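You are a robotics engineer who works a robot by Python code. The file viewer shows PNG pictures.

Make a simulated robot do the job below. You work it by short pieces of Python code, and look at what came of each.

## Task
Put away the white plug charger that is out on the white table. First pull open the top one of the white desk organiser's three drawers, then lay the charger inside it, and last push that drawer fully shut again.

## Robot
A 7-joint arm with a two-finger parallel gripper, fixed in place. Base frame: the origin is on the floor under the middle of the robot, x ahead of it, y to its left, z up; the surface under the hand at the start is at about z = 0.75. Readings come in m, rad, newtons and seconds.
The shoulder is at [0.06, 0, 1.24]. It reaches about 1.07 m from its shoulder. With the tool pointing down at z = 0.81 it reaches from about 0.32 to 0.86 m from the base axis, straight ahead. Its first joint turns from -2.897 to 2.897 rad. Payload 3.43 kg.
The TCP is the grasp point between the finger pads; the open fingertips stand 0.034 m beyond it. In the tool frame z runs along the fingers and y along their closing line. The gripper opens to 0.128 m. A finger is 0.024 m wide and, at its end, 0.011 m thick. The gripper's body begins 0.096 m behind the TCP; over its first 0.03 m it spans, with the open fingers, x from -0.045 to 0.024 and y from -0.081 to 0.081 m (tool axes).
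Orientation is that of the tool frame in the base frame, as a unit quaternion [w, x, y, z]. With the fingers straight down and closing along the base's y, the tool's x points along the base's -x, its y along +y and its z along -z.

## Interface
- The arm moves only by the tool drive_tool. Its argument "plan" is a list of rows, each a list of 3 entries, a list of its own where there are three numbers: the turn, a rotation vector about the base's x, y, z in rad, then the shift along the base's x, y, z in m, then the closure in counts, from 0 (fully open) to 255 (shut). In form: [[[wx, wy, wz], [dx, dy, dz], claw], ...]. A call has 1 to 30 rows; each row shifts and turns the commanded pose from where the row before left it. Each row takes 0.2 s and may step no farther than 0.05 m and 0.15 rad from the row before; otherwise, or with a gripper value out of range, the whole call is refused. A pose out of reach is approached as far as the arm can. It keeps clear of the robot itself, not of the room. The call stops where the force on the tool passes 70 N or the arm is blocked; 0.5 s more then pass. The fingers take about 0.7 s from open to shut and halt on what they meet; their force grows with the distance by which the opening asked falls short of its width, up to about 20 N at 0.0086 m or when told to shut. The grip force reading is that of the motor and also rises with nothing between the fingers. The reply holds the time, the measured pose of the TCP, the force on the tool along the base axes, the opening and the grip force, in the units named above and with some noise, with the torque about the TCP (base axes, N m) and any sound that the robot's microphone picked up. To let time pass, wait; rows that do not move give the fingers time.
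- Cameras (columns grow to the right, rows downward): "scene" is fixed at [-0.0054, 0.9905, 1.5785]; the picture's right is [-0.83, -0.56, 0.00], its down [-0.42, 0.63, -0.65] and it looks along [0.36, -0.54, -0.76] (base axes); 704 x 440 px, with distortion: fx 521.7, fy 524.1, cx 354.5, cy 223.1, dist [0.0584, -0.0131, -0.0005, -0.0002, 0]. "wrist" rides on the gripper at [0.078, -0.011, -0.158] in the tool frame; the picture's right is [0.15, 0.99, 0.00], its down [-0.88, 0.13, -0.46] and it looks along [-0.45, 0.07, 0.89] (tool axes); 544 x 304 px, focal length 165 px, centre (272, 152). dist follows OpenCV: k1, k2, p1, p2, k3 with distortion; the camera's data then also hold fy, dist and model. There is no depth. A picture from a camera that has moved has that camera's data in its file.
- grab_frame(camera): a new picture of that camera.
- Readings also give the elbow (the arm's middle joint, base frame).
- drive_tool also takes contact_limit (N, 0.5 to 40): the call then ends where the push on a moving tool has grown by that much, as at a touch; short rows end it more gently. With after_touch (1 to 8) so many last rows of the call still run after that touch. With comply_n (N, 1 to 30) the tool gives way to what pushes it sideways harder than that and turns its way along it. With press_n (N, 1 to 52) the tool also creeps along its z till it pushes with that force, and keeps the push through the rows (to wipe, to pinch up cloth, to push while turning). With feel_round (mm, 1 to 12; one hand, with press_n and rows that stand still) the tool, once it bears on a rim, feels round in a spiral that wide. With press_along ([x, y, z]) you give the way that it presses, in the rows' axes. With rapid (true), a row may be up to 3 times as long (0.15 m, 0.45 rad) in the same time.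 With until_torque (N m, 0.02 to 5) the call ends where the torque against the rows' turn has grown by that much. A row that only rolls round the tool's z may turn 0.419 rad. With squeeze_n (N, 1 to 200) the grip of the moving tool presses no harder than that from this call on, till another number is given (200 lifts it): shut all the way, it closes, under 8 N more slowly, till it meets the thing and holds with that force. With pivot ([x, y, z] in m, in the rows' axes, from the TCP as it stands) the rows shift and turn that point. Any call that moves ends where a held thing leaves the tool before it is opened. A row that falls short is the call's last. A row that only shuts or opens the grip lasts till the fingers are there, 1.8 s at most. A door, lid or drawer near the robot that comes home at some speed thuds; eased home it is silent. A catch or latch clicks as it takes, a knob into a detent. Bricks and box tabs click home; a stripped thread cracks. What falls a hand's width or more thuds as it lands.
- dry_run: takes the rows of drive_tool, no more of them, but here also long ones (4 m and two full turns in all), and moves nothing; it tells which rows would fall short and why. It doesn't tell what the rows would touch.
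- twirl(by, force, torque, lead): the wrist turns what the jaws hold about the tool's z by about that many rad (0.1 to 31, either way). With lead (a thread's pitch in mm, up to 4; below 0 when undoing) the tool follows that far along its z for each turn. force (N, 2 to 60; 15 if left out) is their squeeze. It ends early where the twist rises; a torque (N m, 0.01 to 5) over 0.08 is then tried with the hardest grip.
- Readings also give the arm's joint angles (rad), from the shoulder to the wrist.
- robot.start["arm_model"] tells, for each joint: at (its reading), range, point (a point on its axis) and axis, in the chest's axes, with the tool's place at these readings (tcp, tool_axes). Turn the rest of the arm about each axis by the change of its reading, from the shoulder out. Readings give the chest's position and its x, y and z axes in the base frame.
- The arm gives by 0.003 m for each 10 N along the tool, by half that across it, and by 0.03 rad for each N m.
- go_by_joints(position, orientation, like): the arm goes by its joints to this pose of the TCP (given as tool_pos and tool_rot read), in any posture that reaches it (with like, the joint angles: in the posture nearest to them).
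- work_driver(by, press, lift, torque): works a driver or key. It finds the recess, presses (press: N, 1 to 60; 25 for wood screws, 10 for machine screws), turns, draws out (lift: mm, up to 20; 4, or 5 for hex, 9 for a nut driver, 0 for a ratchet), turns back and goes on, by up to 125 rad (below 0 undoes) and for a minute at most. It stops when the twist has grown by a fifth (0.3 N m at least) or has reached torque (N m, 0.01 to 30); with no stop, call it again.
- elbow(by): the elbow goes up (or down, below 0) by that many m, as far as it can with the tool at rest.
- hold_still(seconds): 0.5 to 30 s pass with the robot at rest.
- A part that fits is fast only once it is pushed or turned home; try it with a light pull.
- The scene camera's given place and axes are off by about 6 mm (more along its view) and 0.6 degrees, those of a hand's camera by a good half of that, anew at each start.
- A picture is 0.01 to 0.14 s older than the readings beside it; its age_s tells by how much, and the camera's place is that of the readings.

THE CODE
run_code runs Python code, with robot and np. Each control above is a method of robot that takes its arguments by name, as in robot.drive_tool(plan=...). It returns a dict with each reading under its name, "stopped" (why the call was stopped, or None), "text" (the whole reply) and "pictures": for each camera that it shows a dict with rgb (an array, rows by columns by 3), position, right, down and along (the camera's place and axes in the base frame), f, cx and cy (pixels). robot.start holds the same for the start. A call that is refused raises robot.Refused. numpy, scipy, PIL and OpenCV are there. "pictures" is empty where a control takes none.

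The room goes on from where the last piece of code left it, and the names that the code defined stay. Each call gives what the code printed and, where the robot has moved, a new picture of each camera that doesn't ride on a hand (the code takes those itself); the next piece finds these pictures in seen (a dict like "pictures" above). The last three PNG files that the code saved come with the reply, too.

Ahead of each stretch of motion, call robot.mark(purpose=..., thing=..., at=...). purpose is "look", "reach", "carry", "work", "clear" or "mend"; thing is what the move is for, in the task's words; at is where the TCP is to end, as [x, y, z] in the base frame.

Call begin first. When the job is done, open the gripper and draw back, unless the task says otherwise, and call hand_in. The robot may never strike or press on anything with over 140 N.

Request:
begin()

```text
The code runs in /workdir/runs/start0.
time: 0.0
tool_pos: [0.0823, 0.552, 1.1053]
tool_rot: [0.0, 0.0, 1.0, -0.001]
contact_force: [0.4, 0.4, 0.0]
moment: [0.01, 0.01, 0.04]
grip_width: 0.128
gripper_force: 0.1
joint angles: [-0.661, 1.792, -1.489, 1.836, -1.337, 1.59, -0.632]
elbow: [0.3678, 0.2909, 1.3391]
chest position: [0.0592, 0.0009, 1.2392]
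chest axes: [[1.0, -0.0002, 0.0001], [0.0002, 1.0, -0.0001], [-0.0001, 0.0001, 1.0]]
at 0 s; pictures: scene
```

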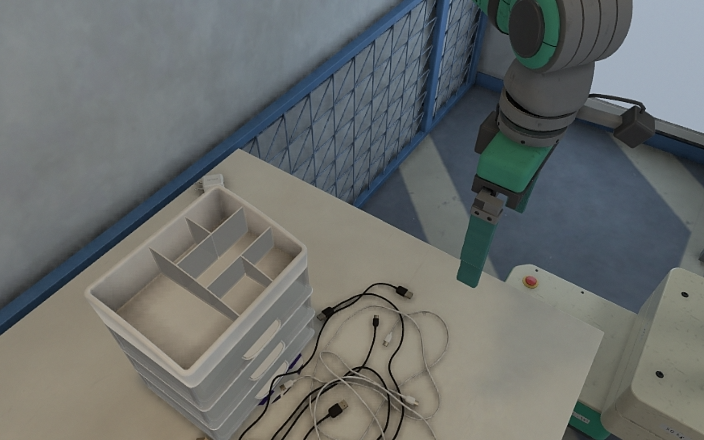

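```python
from PIL import Image
print(robot.start.keys())
print(robot.start['arm_model'])
for k,v in robot.start['pictures'].items():
    print(k,{a:b for a,b in v.items() if a!='rgb'})
s=robot.grab_frame(camera='scene'); w=robot.grab_frame(camera='wrist')
print(s['text'],w['text'])
S=s['pictures']['scene'];W=w['pictures']['wrist']
print({a:b for a,b in W.items() if a!='rgb'})
Image.fromarray(S['rgb']).resize((1408,880),Image.LANCZOS).save('s.png')
Image.fromarray(W['rgb']).resize((1632,912),Image.LANCZOS).save('w.png')
```

```text
dict_keys(['stopped', 'text', 'time', 'tool_pos', 'tool_rot', 'contact_force', 'moment', 'grip_width', 'gripper_force', 'joint angles', 'elbow', 'chest position', 'chest axes', 'pictures', 'arm_model'])
{'at': [-0.662, 1.79158, -1.48894, 1.83644, -1.33657, 1.59017, -0.63129], 'range': [[-2.86234, 2.86234], [-1.46608, 2.16421], [-2.56563, 2.56563], [0.03491, 2.56563], [-2.86234, 2.86234], [-2.00713, 2.00713], [-3.00197, 3.00197]], 'point': [[0.0001, -0.0001, 0.1002], [0.0001, -0.0001, 0.0002], [0.1005, 0.0781, 0.0287], [0.3092, 0.292, 0.0986], [0.2331, 0.3965, 0.1104], [0.0217, 0.5512, 0.1156], [0.0217, 0.5513, 0.0456]], 'axis': [[-0.0001, 0.0001, -1.0], [0.6147, -0.7888, -0.0001], [0.7696, 0.5997, 0.219], [-0.1218, -0.1988, 0.9724], [-0.8069, 0.5904, 0.0196], [-0.5905, -0.807, -0.0003], [0.0, 0.0003, -1.0]], 'slides': [False, False, False, False, False, False, False], 'tcp': [0.0217, 0.5513, -0.1354], 'tool_axes': [[-1.0, 0.0004, 0.0], [0.0004, 1.0, 0.0003], [0.0, 0.0003, -1.0]]}
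scene {'position': array([-0.0054,  0.9905,  1.5785]), 'right': array([-0.8318, -0.555 ,  0.    ]), 'down': array([-0.4197,  0.6291, -0.6543]), 'along': array([ 0.3631, -0.5443, -0.7562]), 'f': 521.7, 'cx': 354.5, 'cy': 223.1, 'fy': 524.1, 'dist': array([ 0.0584, -0.0131, -0.0005, -0.0002,  0.    ]), 'model': 'radial', 'age_s': 0.056}
wrist {'position': array([0.0035, 0.5409, 1.263 ]), 'right': array([-1.471e-01,  9.891e-01,  4.000e-04]), 'down': array([0.8803, 0.1307, 0.456 ]), 'along': array([ 0.4509,  0.0674, -0.89  ]), 'f': 164.6, 'cx': 272.0, 'cy': 152.0, 'age_s': 0.052}
taken taken
{'position': array([0.0035, 0.5409, 1.263 ]), 'right': array([-1.471e-01,  9.891e-01,  4.000e-04]), 'down': array([0.8803, 0.1307, 0.456 ]), 'along': array([ 0.4509,  0.0674, -0.89  ]), 'f': 164.6, 'cx': 272.0, 'cy': 152.0, 'age_s': 0.052}
at 0 s; pictures: s.png, w.png
```

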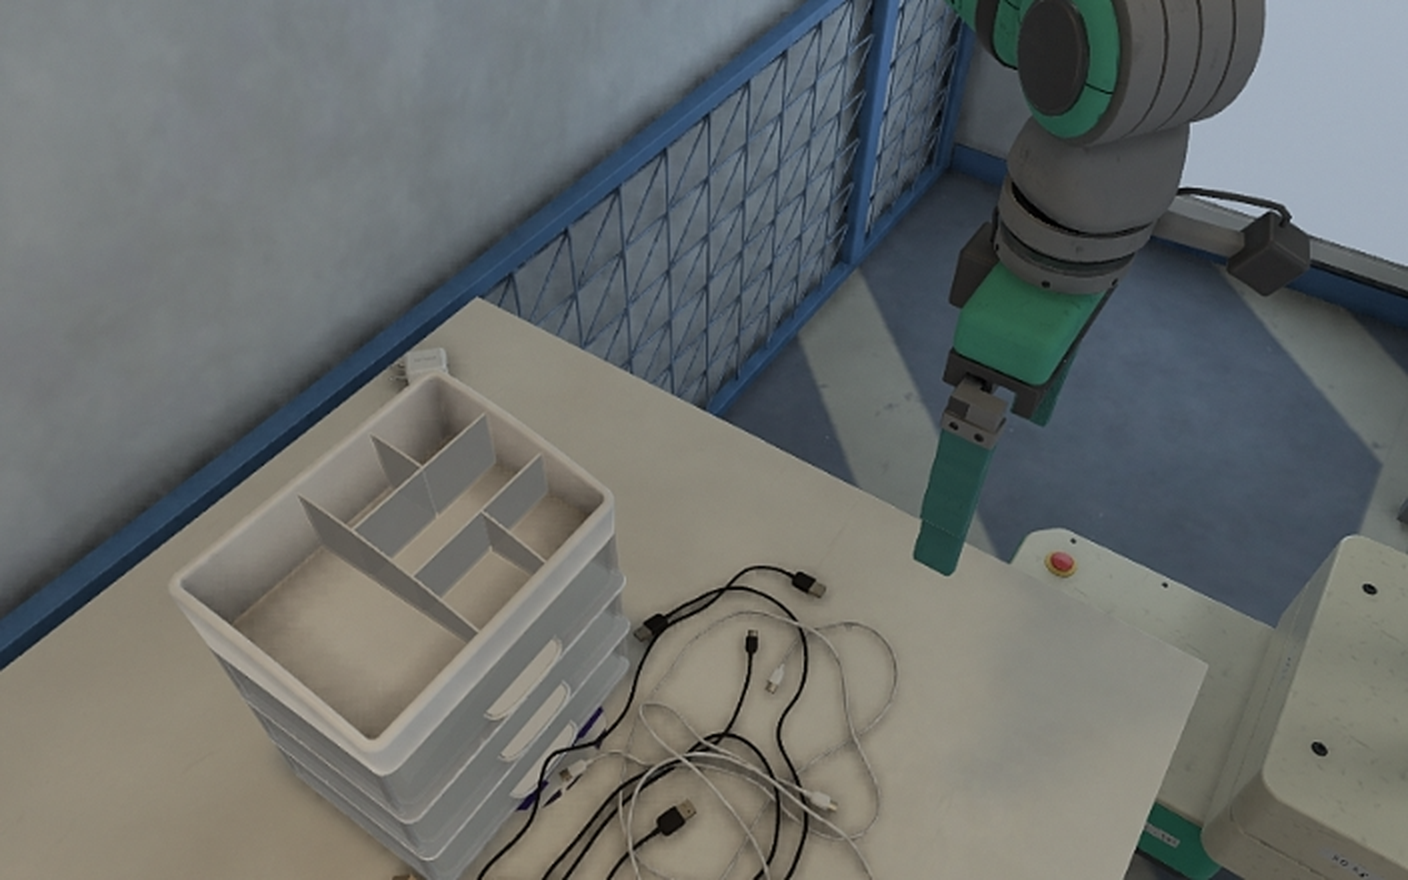

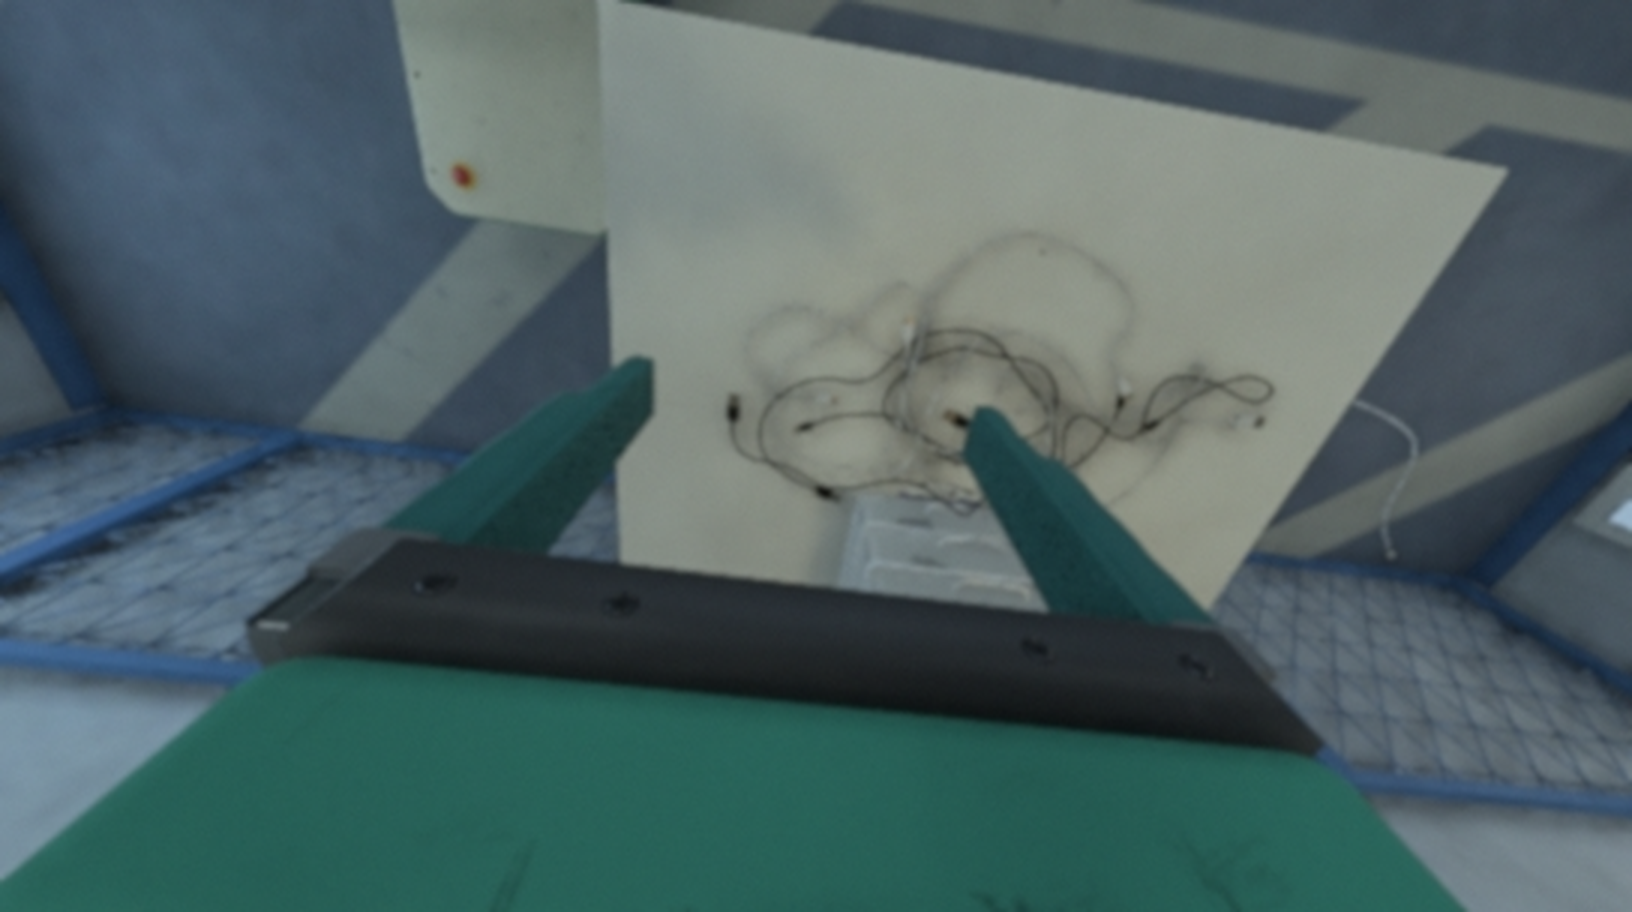

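```python
import cv2
from scipy.spatial.transform import Rotation as Ro
def ray(C,u,v):
    K=np.array([[C['f'],0,C['cx']],[0,C.get('fy',C['f']),C['cy']],[0,0,1]])
    d=np.array(C.get('dist',np.zeros(5)),float)
    x,y=cv2.undistortPoints(np.array([[[u,v]]],float),K,d)[0,0]
    r=np.array(C['right'])*x+np.array(C['down'])*y+np.array(C['along'])
    return r/np.linalg.norm(r)
def onz(C,u,v,z):
    r=ray(C,u,v);p=np.array(C['position']);return p+r*(z-p[2])/r[2]
def proj(C,P):
    P=np.atleast_2d(P)-np.array(C['position'])
    M=np.array([C['right'],C['down'],C['along']])
    K=np.array([[C['f'],0,C['cx']],[0,C.get('fy',C['f']),C['cy']],[0,0,1]])
    d=np.array(C.get('dist',np.zeros(5)),float)
    return cv2.projectPoints((P@M.T).reshape(-1,1,3),np.zeros(3),np.zeros(3),K,d)[0].reshape(-1,2)
def tri(obs):
    A=np.zeros((3,3));b=np.zeros(3)
    for C,u,v in obs:
        r=ray(C,u,v);M=np.eye(3)-np.outer(r,r);A+=M;b+=M@np.array(C['position'])
    P=np.linalg.solve(A,b)
    return P,[np.round(proj(C,P)[0]-[u,v],1) for C,u,v in obs]
def avg(cam,n=8):
    fr=[robot.grab_frame(camera=cam)['pictures'][cam] for i in range(n)]
    C=dict(fr[-1]);C['rgb']=np.mean([f['rgb'].astype(float) for f in fr],0).round().astype(np.uint8);return C
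def crop(C,x0,y0,x1,y1,k,name,grid=10,gain=True):
    a=C['rgb'][y0:y1,x0:x1].astype(float)
    if gain:
        lo,hi=np.percentile(a,0.5),np.percentile(a,99.8);a=np.clip((a-lo)/(hi-lo)*255,0,255)
    a=cv2.resize(a.astype(np.uint8),None,fx=k,fy=k,interpolation=cv2.INTER_CUBIC)
    if grid:
        for x in range((x0+grid-1)//grid*grid,x1,grid):
            X=int((x-x0+.5)*k);cv2.line(a,(X,0),(X,8),(255,255,0),1);cv2.putText(a,str(x),(X-12,20),0,.38,(255,255,0),1)
        for y in range((y0+grid-1)//grid*grid,y1,grid):
            Y=int((y-y0+.5)*k);cv2.line(a,(0,Y),(8,Y),(255,255,0),1);cv2.putText(a,str(y),(10,Y+4),0,.38,(255,255,0),1)
    Image.fromarray(a).save(name);return a
S0=avg('scene');W0=avg('wrist')
crop(S0,180,240,340,440,6,'a.png')
crop(S0,185,160,245,205,16,'b.png',grid=5)
crop(W0,260,140,380,215,10,'c.png')
for p in [(238,149),(603,332),(213,183),(404,292)]: print(p,onz(S0,*p,.75))
print(tri([(S0,402,291),(W0,244,137)]))
print(tri([(S0,327,312),(W0,275,164)]))
print(tri([(S0,335,410),(W0,319.5,140)]))
print(tri([(S0,603,332),(W0,200,-1)]))
```

```text
(238, 149) [0.75202885 0.35494615 0.75      ]
(603, 332) [-0.1112174   0.36142582  0.75      ]
(213, 183) [0.72128245 0.47167178 0.75      ]
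(404, 292) [0.22006963 0.48452002 0.75      ]
(array([0.22738839, 0.47708969, 0.73713293]), [array([0.2, 0.2]), array([-0.1,  0.1])])
(array([0.31612857, 0.59801598, 0.74360992]), [array([0.5, 0.8]), array([-0.2,  0.4])])
(array([0.20088981, 0.73549807, 0.73937315]), [array([0.9, 1. ]), array([-0.2,  0.5])])
(array([-0.11670095,  0.34418876,  0.72912948]), [array([1.9, 0.2]), array([0.5, 1.6])])
at 0 s; pictures: a.png, b.png, c.png
```

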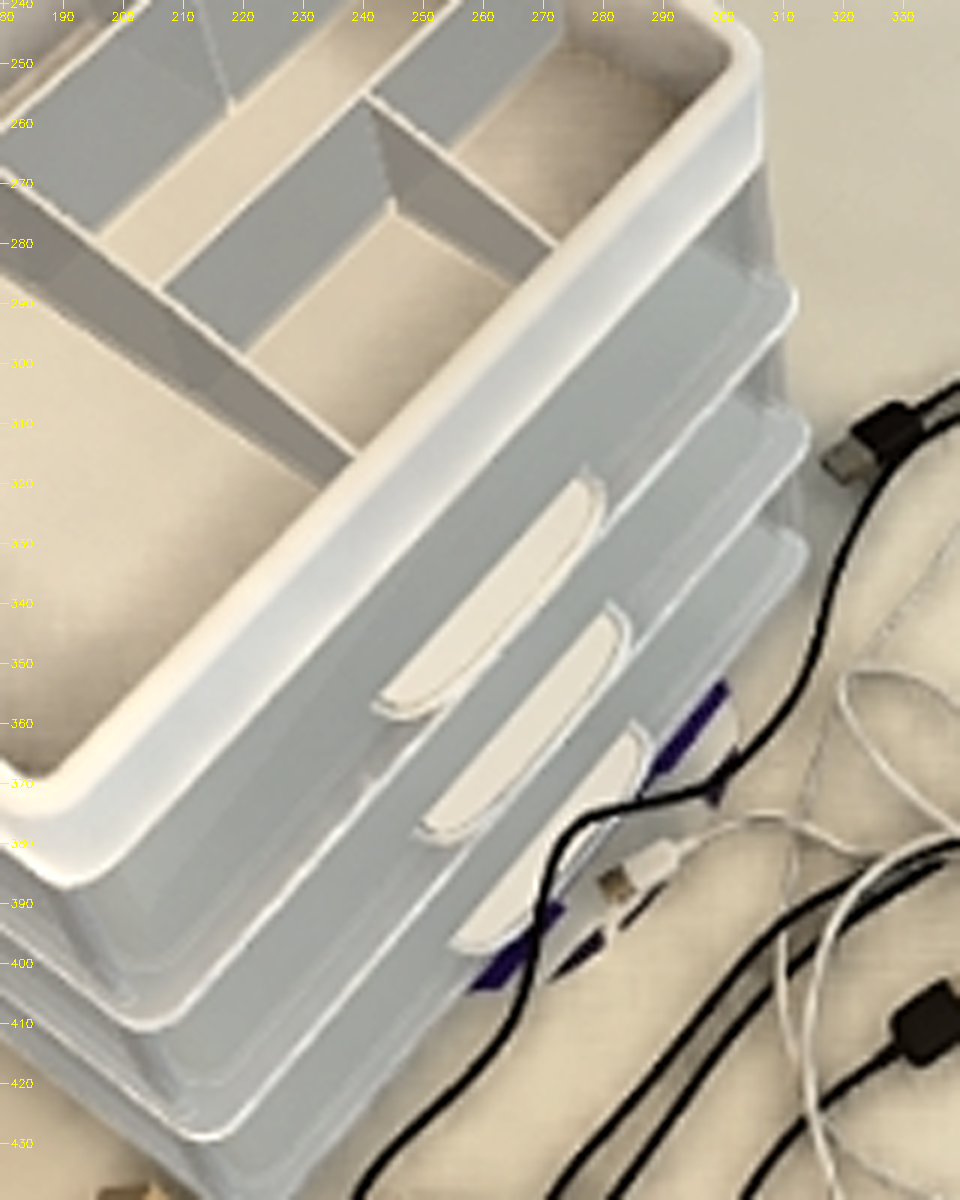

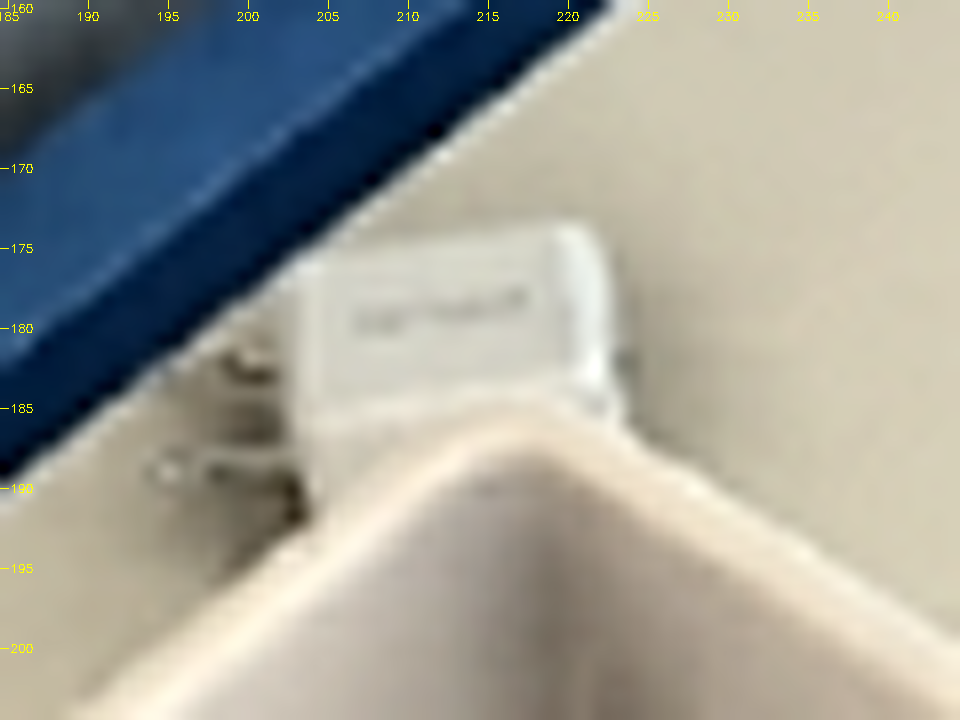

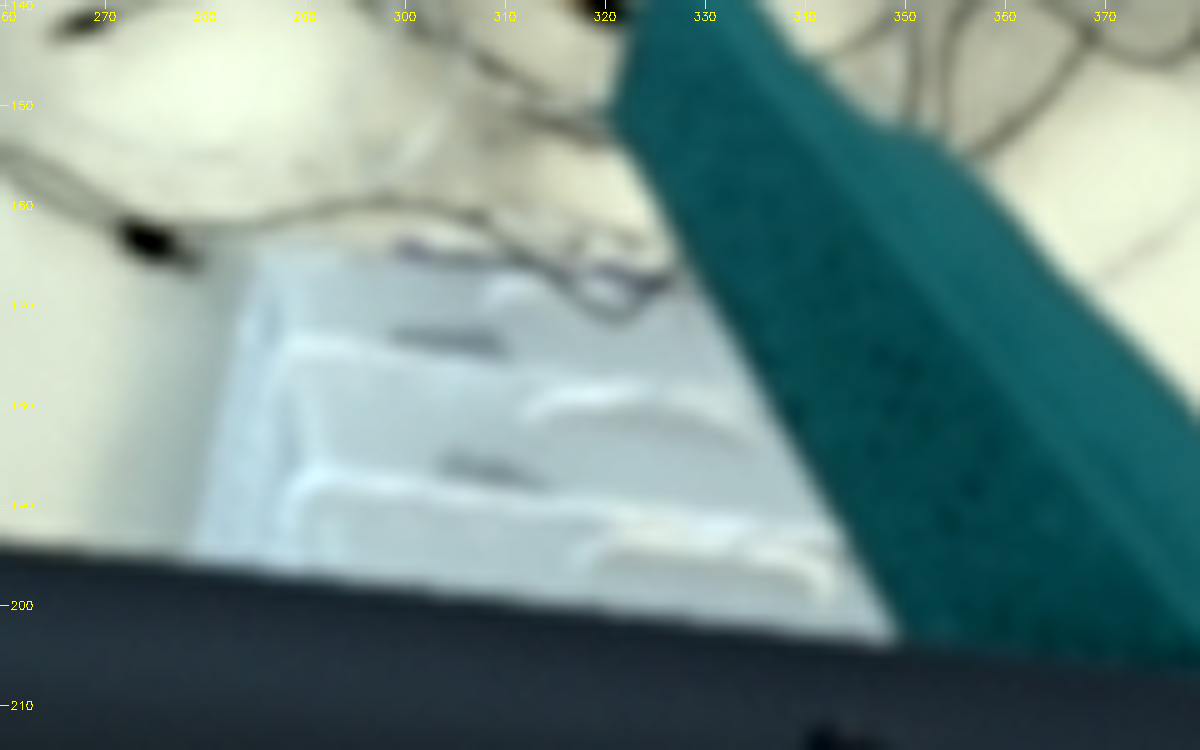

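```python
np.set_printoptions(precision=4,suppress=True)
print('h1 a',tri([(S0,277,318.5),(W0,318,197)]))
print('h1 b',tri([(S0,242,357.5),(W0,342,199)]))
print('h2 a',tri([(S0,281,340.5),(W0,312,181)]))
print('h2 b',tri([(S0,249,378),(W0,334.5,183)]))
print('h3 a',tri([(S0,285,360),(W0,308,169.5)]))
print('rail1',tri([(S0,312,289.5),(W0,290,187.5)]))
print('rail2',tri([(S0,314,312),(W0,288,174)]))
print('rail3',tri([(S0,314,332),(W0,286,165.5)]))
for z in (.95,.98,1.0,1.02):
    print(z,[onz(S0,*p,z)[:2] for p in [(308,246),(187,380),(82,292),(218,183)]])
crop(S0,230,305,300,375,14,'a.png',grid=5)
crop(S0,70,170,330,440,4,'b.png',grid=20)
```

```text
h1 a (array([0.3123, 0.7209, 0.9001]), [array([0.1, 0.2]), array([-0. ,  0.1])])
h1 b (array([0.3146, 0.795 , 0.8956]), [array([0.5, 0.9]), array([-0.2,  0.4])])
h2 a (array([0.3145, 0.7195, 0.8254]), [array([0.8, 1.3]), array([-0.3,  0.6])])
h2 b (array([0.3133, 0.7951, 0.8258]), [array([1.5, 2.4]), array([-0.5,  1.1])])
h3 a (array([0.3146, 0.7194, 0.7573]), [array([0.9, 1.4]), array([-0.3,  0.7])])
rail1 (array([0.3095, 0.6401, 0.8766]), [array([0.3, 0.5]), array([-0.1,  0.3])])
rail2 (array([0.3101, 0.6401, 0.8071]), [array([0.5, 0.8]), array([-0.2,  0.4])])
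rail3 (array([0.3162, 0.6408, 0.739 ]), [array([-0.3, -0.5]), array([ 0.1, -0.3])])
0.95 [array([0.3301, 0.6162]), array([0.3273, 0.8704]), array([0.545, 0.858]), array([0.5389, 0.5922])]
0.98 [array([0.314 , 0.6341]), array([0.3114, 0.8762]), array([0.5187, 0.8643]), array([0.5129, 0.6112])]
1.0 [array([0.3034, 0.646 ]), array([0.3009, 0.88  ]), array([0.5012, 0.8685]), array([0.4956, 0.6239])]
1.02 [array([0.2927, 0.6579]), array([0.2903, 0.8838]), array([0.4837, 0.8727]), array([0.4783, 0.6366])]
at 0 s; pictures: a.png, b.png
```

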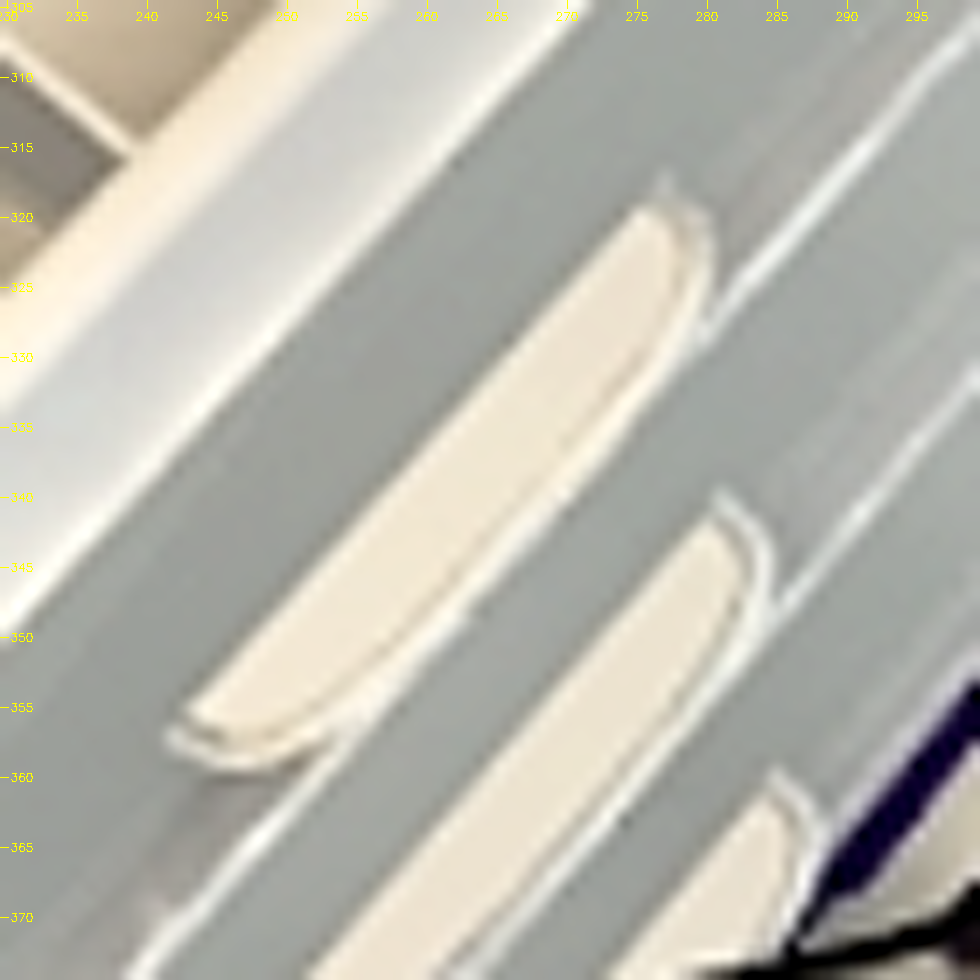

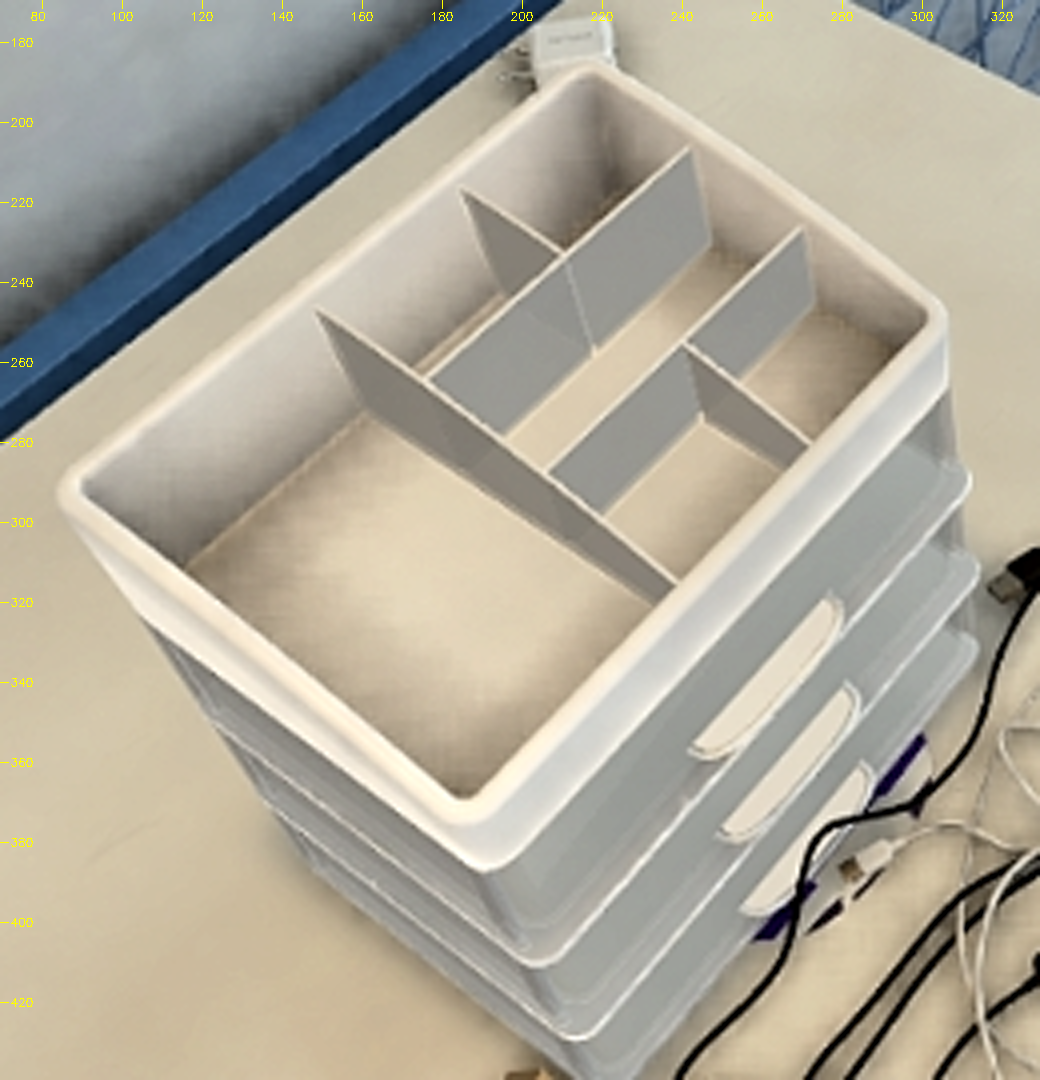

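```python
def q2R(q): return Ro.from_quat([q[1],q[2],q[3],q[0]])
def R2q(R):
    q=R.as_quat();return [q[3],q[0],q[1],q[2]]
p0=np.array(robot.start['tool_pos']);R0=q2R(robot.start['tool_rot'])
for sy in (1,-1):
    pts=[p0+R0.apply([sx*.012,sy*yy,.034]) for sx in (1,-1) for yy in (.064,.075)]
    print(proj(S0,pts).round(1).tolist(),proj(W0,pts).round(1).tolist())
crop(S0,440,180,540,300,8,'a.png')
for z in (.76,.77,.78):
    print(z,[onz(S0,*p,z)[:2] for p in [(203,175.5),(221,173),(222.5,183.5),(203.5,186)]])
print([onz(S0,*p,.9) for p in [(276.8,317.5),(241.8,357),(280.3,323),(267,344.5),(247,359.5)]])
print([onz(S0,*p,.895) for p in [(275.5,319),(243,355.3)]])
AM=robot.start['arm_model'];CH=np.array(robot.start['chest position'])
def fk(q):
    R=np.eye(3);t=np.zeros(3);pts=[]
    for i in range(7):
        a=np.array(AM['axis'][i]);a/=np.linalg.norm(a);p=np.array(AM['point'][i])
        pts.append(R@p+t+CH)
        Ri=Ro.from_rotvec(a*(q[i]-AM['at'][i])).as_matrix()
        t=R@(p-Ri@p)+t;R=R@Ri
    return R@np.array(AM['tcp'])+t+CH,R@np.array(AM['tool_axes']).T,np.array(pts)
from scipy.optimize import least_squares
RG=np.array(AM['range'])
def ik(p,R,q0,w=.01):
    def f(q):
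        P,M,_=fk(q);return np.r_[(P-p)*3,(Ro.from_matrix(M)*R.inv()).as_rotvec(),w*(q-q0)]
    r=least_squares(f,np.clip(q0,RG[:,0]+1e-3,RG[:,1]-1e-3),bounds=(RG[:,0],RG[:,1]));return r.x,np.abs(r.fun[:6]).max()
def Rzy(z,y):
    z=np.array(z,float);z/=np.linalg.norm(z);y=np.array(y,float);y-=z*(y@z);y/=np.linalg.norm(y)
    return Ro.from_matrix(np.array([np.cross(y,z),y,z]).T)
def dirv(yaw,pitch):
    a,b=np.radians([yaw,pitch]);return np.array([np.cos(a)*np.cos(b),np.sin(a)*np.cos(b),-np.sin(b)])
def longrows(p,R,wps,c=0):
    rows=[]
    for P,Q in wps:
        rows.append([(Q*R.inv()).as_rotvec().tolist(),(np.array(P)-p).tolist(),c]);p=np.array(P);R=Q
    return rows
for yaw,pitch in ((0,0),(10,5),(15,0),(15,8),(22,0)):
  for up in (1,-1):
    z=dirv(yaw,pitch);Rh=Rzy(z,[0,0,up]);g=np.array([.308,.758,.903])-.034*z
    wps=[(g-[.06,0,0],Rh),(g,Rh),(g-[.11,0,0],Rh),(g-[.14,0,0],Rh)]
    print(yaw,pitch,up,robot.dry_run(plan=longrows(p0,R0,wps))['text'])
    q=np.array(AM['at'])
    for P,Q in wps[:3]:
        q,e=ik(P,Q,q);print('   ',q.round(2),round(e,4),fk(q)[2][3].round(2))
```

```text
[[477.9, 278.3], [473.8, 284.8], [459.3, 269.0], [455.1, 275.3]] [[323.4, 136.9], [331.9, 138.1], [318.2, 153.7], [326.2, 154.8]]
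[[520.0, 210.6], [523.3, 205.4], [502.7, 203.2], [506.0, 198.1]] [[220.0, 122.4], [210.6, 121.1], [219.9, 140.6], [211.0, 139.5]]
0.76 [array([0.7475, 0.4729]), array([0.7199, 0.4447]), array([0.6942, 0.4675]), array([0.7232, 0.4963])]
0.77 [array([0.7383, 0.4793]), array([0.711 , 0.4514]), array([0.6856, 0.4739]), array([0.7143, 0.5023])]
0.78 [array([0.7291, 0.4856]), array([0.7022, 0.458 ]), array([0.6771, 0.4802]), array([0.7054, 0.5084])]
[array([0.3139, 0.7196, 0.9   ]), array([0.3146, 0.7953, 0.9   ]), array([0.3038, 0.7239, 0.9   ]), array([0.2977, 0.7612, 0.9   ]), array([0.3061, 0.7941, 0.9   ])]
[array([0.3163, 0.7206, 0.895 ]), array([0.3173, 0.791 , 0.895 ])]
0 0 1 would fall short: row 1, 2, 3, 4 (row 1: the arm is stretched; short by 0.006 m and 0.035 rad; no clear posture reaches the last pose from here; it does with the tool turned by [0.0, 0.367, 0.367] rad about the base axes)
    [-1.62  1.23 -2.38  0.21 -2.3   1.75  0.5 ] 0.0176 [0.01 0.4  1.07]
    [-1.55  1.22 -2.4   0.2  -2.31  1.68  0.5 ] 0.0093 [0.04 0.4  1.06]
    [-1.69  1.23 -2.37  0.2  -2.27  1.79  0.5 ] 0.0301 [-0.02  0.39  1.06]
0 0 -1 would fall short: row 1, 2, 3, 4 (row 1: the arm is stretched; short by 0.029 m and 0.192 rad; no clear posture reaches the last pose from here; it does with the tool turned by [0.0, 0.367, 0.367] rad about the base axes)
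    [-1.63  1.24 -2.49  0.22 -2.18  1.74 -2.63] 0.0178 [0.01 0.4  1.07]
    [-1.56  1.23 -2.51  0.2  -2.2   1.67 -2.64] 0.0093 [0.04 0.4  1.06]
    [-1.7   1.23 -2.48  0.2  -2.16  1.78 -2.64] 0.0302 [-0.02  0.39  1.06]
10 5 1 every row is in reach
    [-1.36  1.4  -2.25  0.87 -2.47  1.86  0.69] 0.0002 [0.12 0.42 1.14]
    [-1.27  1.42 -2.28  0.9  -2.49  1.8   0.69] 0.0 [0.16 0.42 1.15]
    [-1.44  1.38 -2.23  0.81 -2.45  1.89  0.68] 0.0 [0.08 0.42 1.13]
10 5 -1 every row is in reach
    [-1.46  1.5  -2.57  0.87 -2.13  1.74 -2.35] 0.0005 [0.08 0.43 1.17]
    [-1.37  1.51 -2.57  0.9  -2.19  1.69 -2.35] 0.0 [0.12 0.43 1.18]
    [-1.53  1.46 -2.51  0.81 -2.13  1.79 -2.37] 0.0 [0.05 0.43 1.16]
15 0 1 every row is in reach
    [-1.33  1.39 -2.29  0.95 -2.58  1.88  0.72] 0.0002 [0.13 0.42 1.14]
    [-1.24  1.41 -2.32  0.98 -2.6   1.82  0.73] 0.0 [0.17 0.41 1.14]
    [-1.41  1.37 -2.26  0.9  -2.55  1.92  0.71] 0.0 [0.1  0.42 1.13]
15 0 -1 every row is in reach
    [-1.43  1.48 -2.57  0.95 -2.26  1.78 -2.3 ] 0.0004 [0.1  0.43 1.17]
    [-1.34  1.49 -2.57  0.98 -2.33  1.73 -2.3 ] 0.0 [0.14 0.42 1.17]
    [-1.49  1.45 -2.51  0.9  -2.27  1.83 -2.33] 0.0 [0.07 0.43 1.16]
15 8 1 every row is in reach
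    [-1.27  1.44 -2.21  1.05 -2.53  1.85  0.7 ] 0.0002 [0.16 0.42 1.16]
    [-1.18  1.45 -2.24  1.08 -2.56  1.79  0.7 ] 0.0 [0.19 0.41 1.16]
    [-1.35  1.42 -2.18  1.01 -2.51  1.89  0.7 ] 0.0 [0.12 0.42 1.15]
15 8 -1 every row is in reach
    [-1.41  1.57 -2.57  1.05 -2.15  1.69 -2.28] 0.0003 [0.11 0.43 1.21]
    [-1.31  1.58 -2.57  1.08 -2.21  1.65 -2.29] 0.0 [0.15 0.43 1.21]
    [-1.47  1.54 -2.51  1.01 -2.15  1.76 -2.31] 0.0 [0.08 0.43 1.19]
22 0 1 every row is in reach
    [-1.24  1.41 -2.27  1.13 -2.7   1.88  0.74] 0.0002 [0.17 0.41 1.15]
    [-1.15  1.43 -2.31  1.15 -2.73  1.81  0.75] 0.0 [0.21 0.4  1.15]
    [-1.32  1.4  -2.25  1.09 -2.68  1.92  0.73] 0.0 [0.13 0.42 1.14]
22 0 -1 every row is in reach
    [-1.37  1.53 -2.57  1.13 -2.36  1.77 -2.23] 0.0003 [0.12 0.43 1.19]
    [-1.27  1.54 -2.57  1.15 -2.44  1.72 -2.23] 0.0 [0.16 0.42 1.19]
    [-1.43  1.5  -2.5   1.09 -2.37  1.83 -2.27] 0.0 [0.1  0.43 1.18]
at 0 s; pictures: scene, a.png
```

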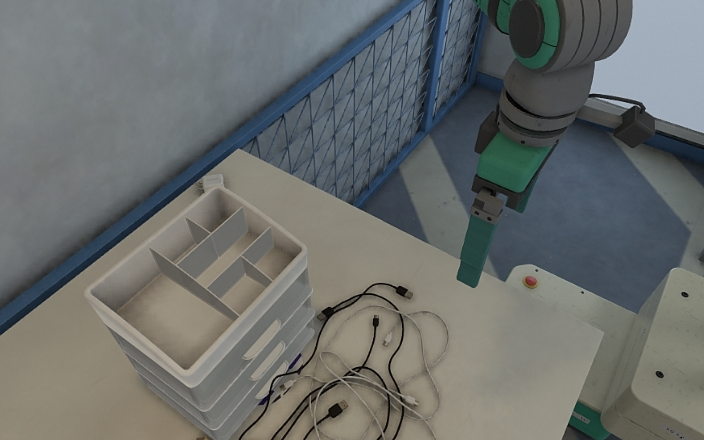

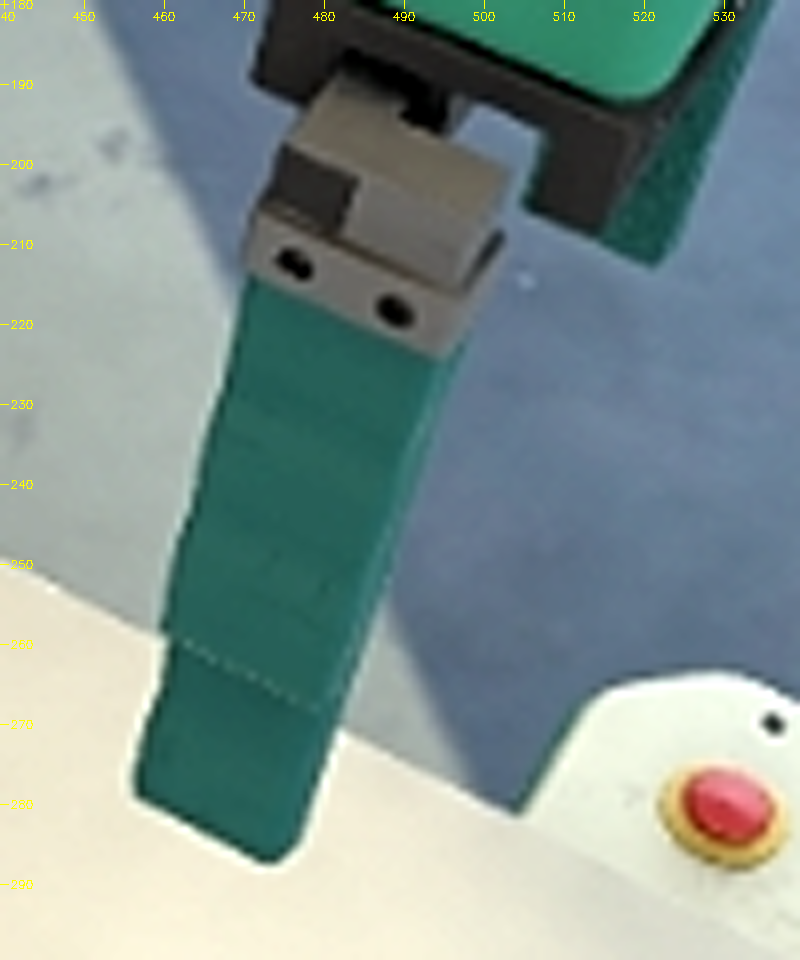

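```python
def fixS(C): C=dict(C);C['cx']+=1;C['cy']+=3;return C
def fixW(C): C=dict(C);C['cy']-=1;return C
S1=fixS(S0);W1=fixW(W0)
print('usb',tri([(S1,402,291),(W1,244,137)]))
print('h1 a',tri([(S1,276.8,317.5),(W1,318,197)]))
print('h1 b',tri([(S1,241.8,357),(W1,342,199)]))
print('fence foot',onz(S1,357,205,0.03),onz(S1,472,86,0.03))
for u,v in [(0,312),(210,150),(400,8)]:
    r=ray(S1,u,v);p=S1['position']
    print([ (p+r*(x-p[0])/r[0]) for x in (.8,.85)])
print('wrist fence',onz(W1,40,138,0.03),onz(W1,150,153,0.03))
from scipy.interpolate import CubicSpline,PchipInterpolator
from scipy.spatial.transform import Slerp
cur={'p':p0.copy(),'R':R0,'c':0}
def cl(w): return int(round(np.clip(255*(1-w/.128),0,255)))
def bez(P,t):
    P=[np.array(p,float) for p in P]
    while len(P)>1: P=[a*(1-t)+b*t for a,b in zip(P[:-1],P[1:])]
    return P[0]
def sm(t): t=np.clip(t,0,1);return t*t*(3-2*t)
def trap(t,a=.25):
    t=np.clip(t,0,1);v=1/(1-a)
    return v*t*t/(2*a) if t<a else (1-v*(1-t)**2/(2*a) if t>1-a else v*(t-a/2))
def path(ctrl,R,c,n,rw=(0,1),cw=(0,1)):
    sl=Slerp([0,1],Ro.concatenate([cur['R'],R]));out=[]
    for i in range(1,n+1):
        t=i/n
        out.append((bez([cur['p']]+list(ctrl),trap(t)),sl(trap((t-rw[0])/(rw[1]-rw[0]))),int(round(cur['c']+(c-cur['c'])*np.clip((t-cw[0])/(cw[1]-cw[0]),0,1)))))
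    return out
def rows_of(ps):
    p,R=cur['p'],cur['R'];rows=[]
    for P,Q,c in ps:
        rows.append([(Q*R.inv()).as_rotvec().tolist(),(P-p).tolist(),c]);p,R=P,Q
    return rows
def check(ps):
    rows=rows_of(ps)
    print('max step',max(np.linalg.norm(r[0]) for r in rows),max(np.linalg.norm(r[1]) for r in rows),robot.dry_run(plan=rows)['text'])
def go(ps,**kw):
    global last
    r=robot.drive_tool(plan=rows_of(ps),**kw);last=r
    if r['stopped'] or 'comply_n' in kw: cur.update(p=np.array(r['tool_pos']),R=q2R(r['tool_rot']),c=ps[-1][2])
    else: cur.update(p=ps[-1][0],R=ps[-1][1],c=ps[-1][2])
    print(r['text']);return r
zh=dirv(13,3);Rh=Rzy(zh,[0,0,1])
pre=np.array([.265,.758,.906])-.034*zh
ps=path([[.12,.68,1.02],pre-[.07,.015,0],pre],Rh,cl(.034),22,rw=(0,.95),cw=(.2,.8))
check(ps)
q=np.array(AM['at'])
for P,Q,c in ps[1::2]:
    q,e=ik(P,Q,q);print(P,(P+Q.apply([0,0,.034])).round(3),(P+Q.apply([.1,-.011,-.158])).round(3),c,q.round(2))
```

```text
usb (array([0.2289, 0.4779, 0.7453]), [array([0.6, 0.7]), array([-0.2,  0.5])])
h1 a (array([0.3141, 0.7194, 0.9048]), [array([0.6, 1.2]), array([-0.3,  0.6])])
h1 b (array([0.3164, 0.7937, 0.8995]), [array([0.9, 1.6]), array([-0.3,  0.8])])
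fence foot [ 0.7957 -0.2214  0.03  ] [ 0.7655 -1.2274  0.03  ]
[array([0.8   , 0.9199, 0.7617]), array([0.85  , 0.9155, 0.711 ])]
[array([0.8   , 0.3982, 0.7639]), array([0.85  , 0.3614, 0.7133])]
[array([ 0.8   , -0.48  ,  0.7367]), array([ 0.85  , -0.5713,  0.6844])]
wrist fence [ 0.7869 -1.2383  0.03  ] [ 0.7987 -0.3846  0.03  ]
max step 0.12347829729858033 0.025559347858935547 every row is in reach
[0.0848 0.5604 1.0996] [0.086 0.561 1.066] [-0.019  0.547  1.255] 0 [-0.67  1.8  -1.5   1.84 -1.37  1.58 -0.6 ]
[0.0924 0.5842 1.0822] [0.096 0.588 1.049] [-0.024  0.566  1.228] 0 [-0.69  1.81 -1.56  1.84 -1.5   1.54 -0.5 ]
[0.1053 0.6194 1.0528] [0.113 0.628 1.021] [-0.03   0.596  1.18 ] 23 [-0.74  1.8  -1.66  1.85 -1.71  1.51 -0.31]
[0.1203 0.6532 1.0202] [0.134 0.665 0.991] [-0.033  0.631  1.125] 51 [-0.82  1.78 -1.77  1.82 -1.94  1.53 -0.09]
[0.1365 0.6814 0.9891] [0.155 0.695 0.964] [-0.032  0.666  1.07 ] 79 [-0.91  1.73 -1.89  1.76 -2.14  1.59  0.12]
[0.1539 0.7045 0.961 ] [0.177 0.719 0.941] [-0.024  0.701  1.018] 108 [-1.    1.67 -2.    1.65 -2.31  1.68  0.3 ]
[0.1729 0.7227 0.9374] [0.201 0.737 0.923] [-0.011  0.737  0.972] 136 [-1.09  1.59 -2.09  1.5  -2.43  1.77  0.46]
[0.1936 0.7366 0.9198] [0.224 0.748 0.911] [0.01  0.771 0.935] 164 [-1.18  1.51 -2.16  1.29 -2.52  1.84  0.58]
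[0.214  0.7454 0.9103] [0.247 0.755 0.906] [0.034 0.798 0.913] 187 [-1.25  1.43 -2.2   1.08 -2.57  1.88  0.65]
[0.2273 0.7493 0.9079] [0.26  0.757 0.906] [0.05  0.81  0.906] 187 [-1.28  1.4  -2.21  0.97 -2.59  1.88  0.68]
[0.2319 0.7504 0.9078] [0.265 0.758 0.906] [0.055 0.812 0.905] 187 [-1.28  1.39 -2.22  0.95 -2.6   1.87  0.68]
at 0 s; pictures: scene
```

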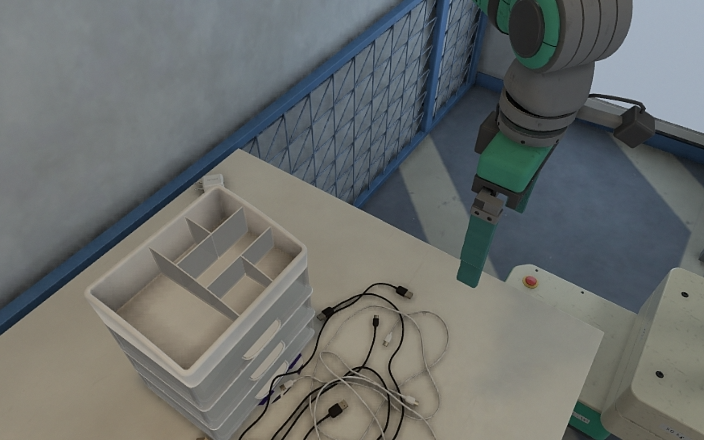

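```python
pre=np.array([.265,.758,.903])-.034*zh
ps=path([[.12,.68,1.02],pre-[.07,.015,0],pre],Rh,cl(.034),20,rw=(0,.97),cw=(.2,.8))
robot.mark(purpose='reach',thing='top drawer handle',at=pre.tolist())
r=go(ps)
S2=avg('scene');W2=avg('wrist')
crop(W2,0,0,544,304,3,'a.png',grid=20,gain=False)
crop(W2,220,90,330,190,10,'b.png')
crop(S2,220,290,350,410,8,'c.png')
print({a:b for a,b in W2.items() if a!='rgb'})
```

```text
time: 4.3
tool_pos: [0.232, 0.7492, 0.902]
tool_rot: [0.432, 0.45, 0.565, 0.54]
contact_force: [-0.4, 0.1, -0.2]
moment: [0.02, 0.0, -0.02]
grip_width: 0.0339
gripper_force: 0.0
joint angles: [-1.307, 1.396, -2.26, 0.929, -2.552, 1.859, 0.702]
elbow: [0.1389, 0.418, 1.1402]
joints allow a turn about the tool's z of: [2.443, -3.84]
chest position: [0.0591, 0.001, 1.2393]
chest axes: [[1.0, -0.0002, 0.0002], [0.0002, 1.0, -0.0002], [-0.0002, 0.0002, 1.0]]
{'position': array([0.0592, 0.7903, 0.8992]), 'right': array([0.0114, 0.1555, 0.9878]), 'down': array([-0.2433, -0.9577,  0.1535]), 'along': array([ 0.9699, -0.242 ,  0.027 ]), 'f': 164.6, 'cx': 272.0, 'cy': 152.0, 'age_s': 0.041}
at 4 s; pictures: scene, a.png, b.png, c.png
```

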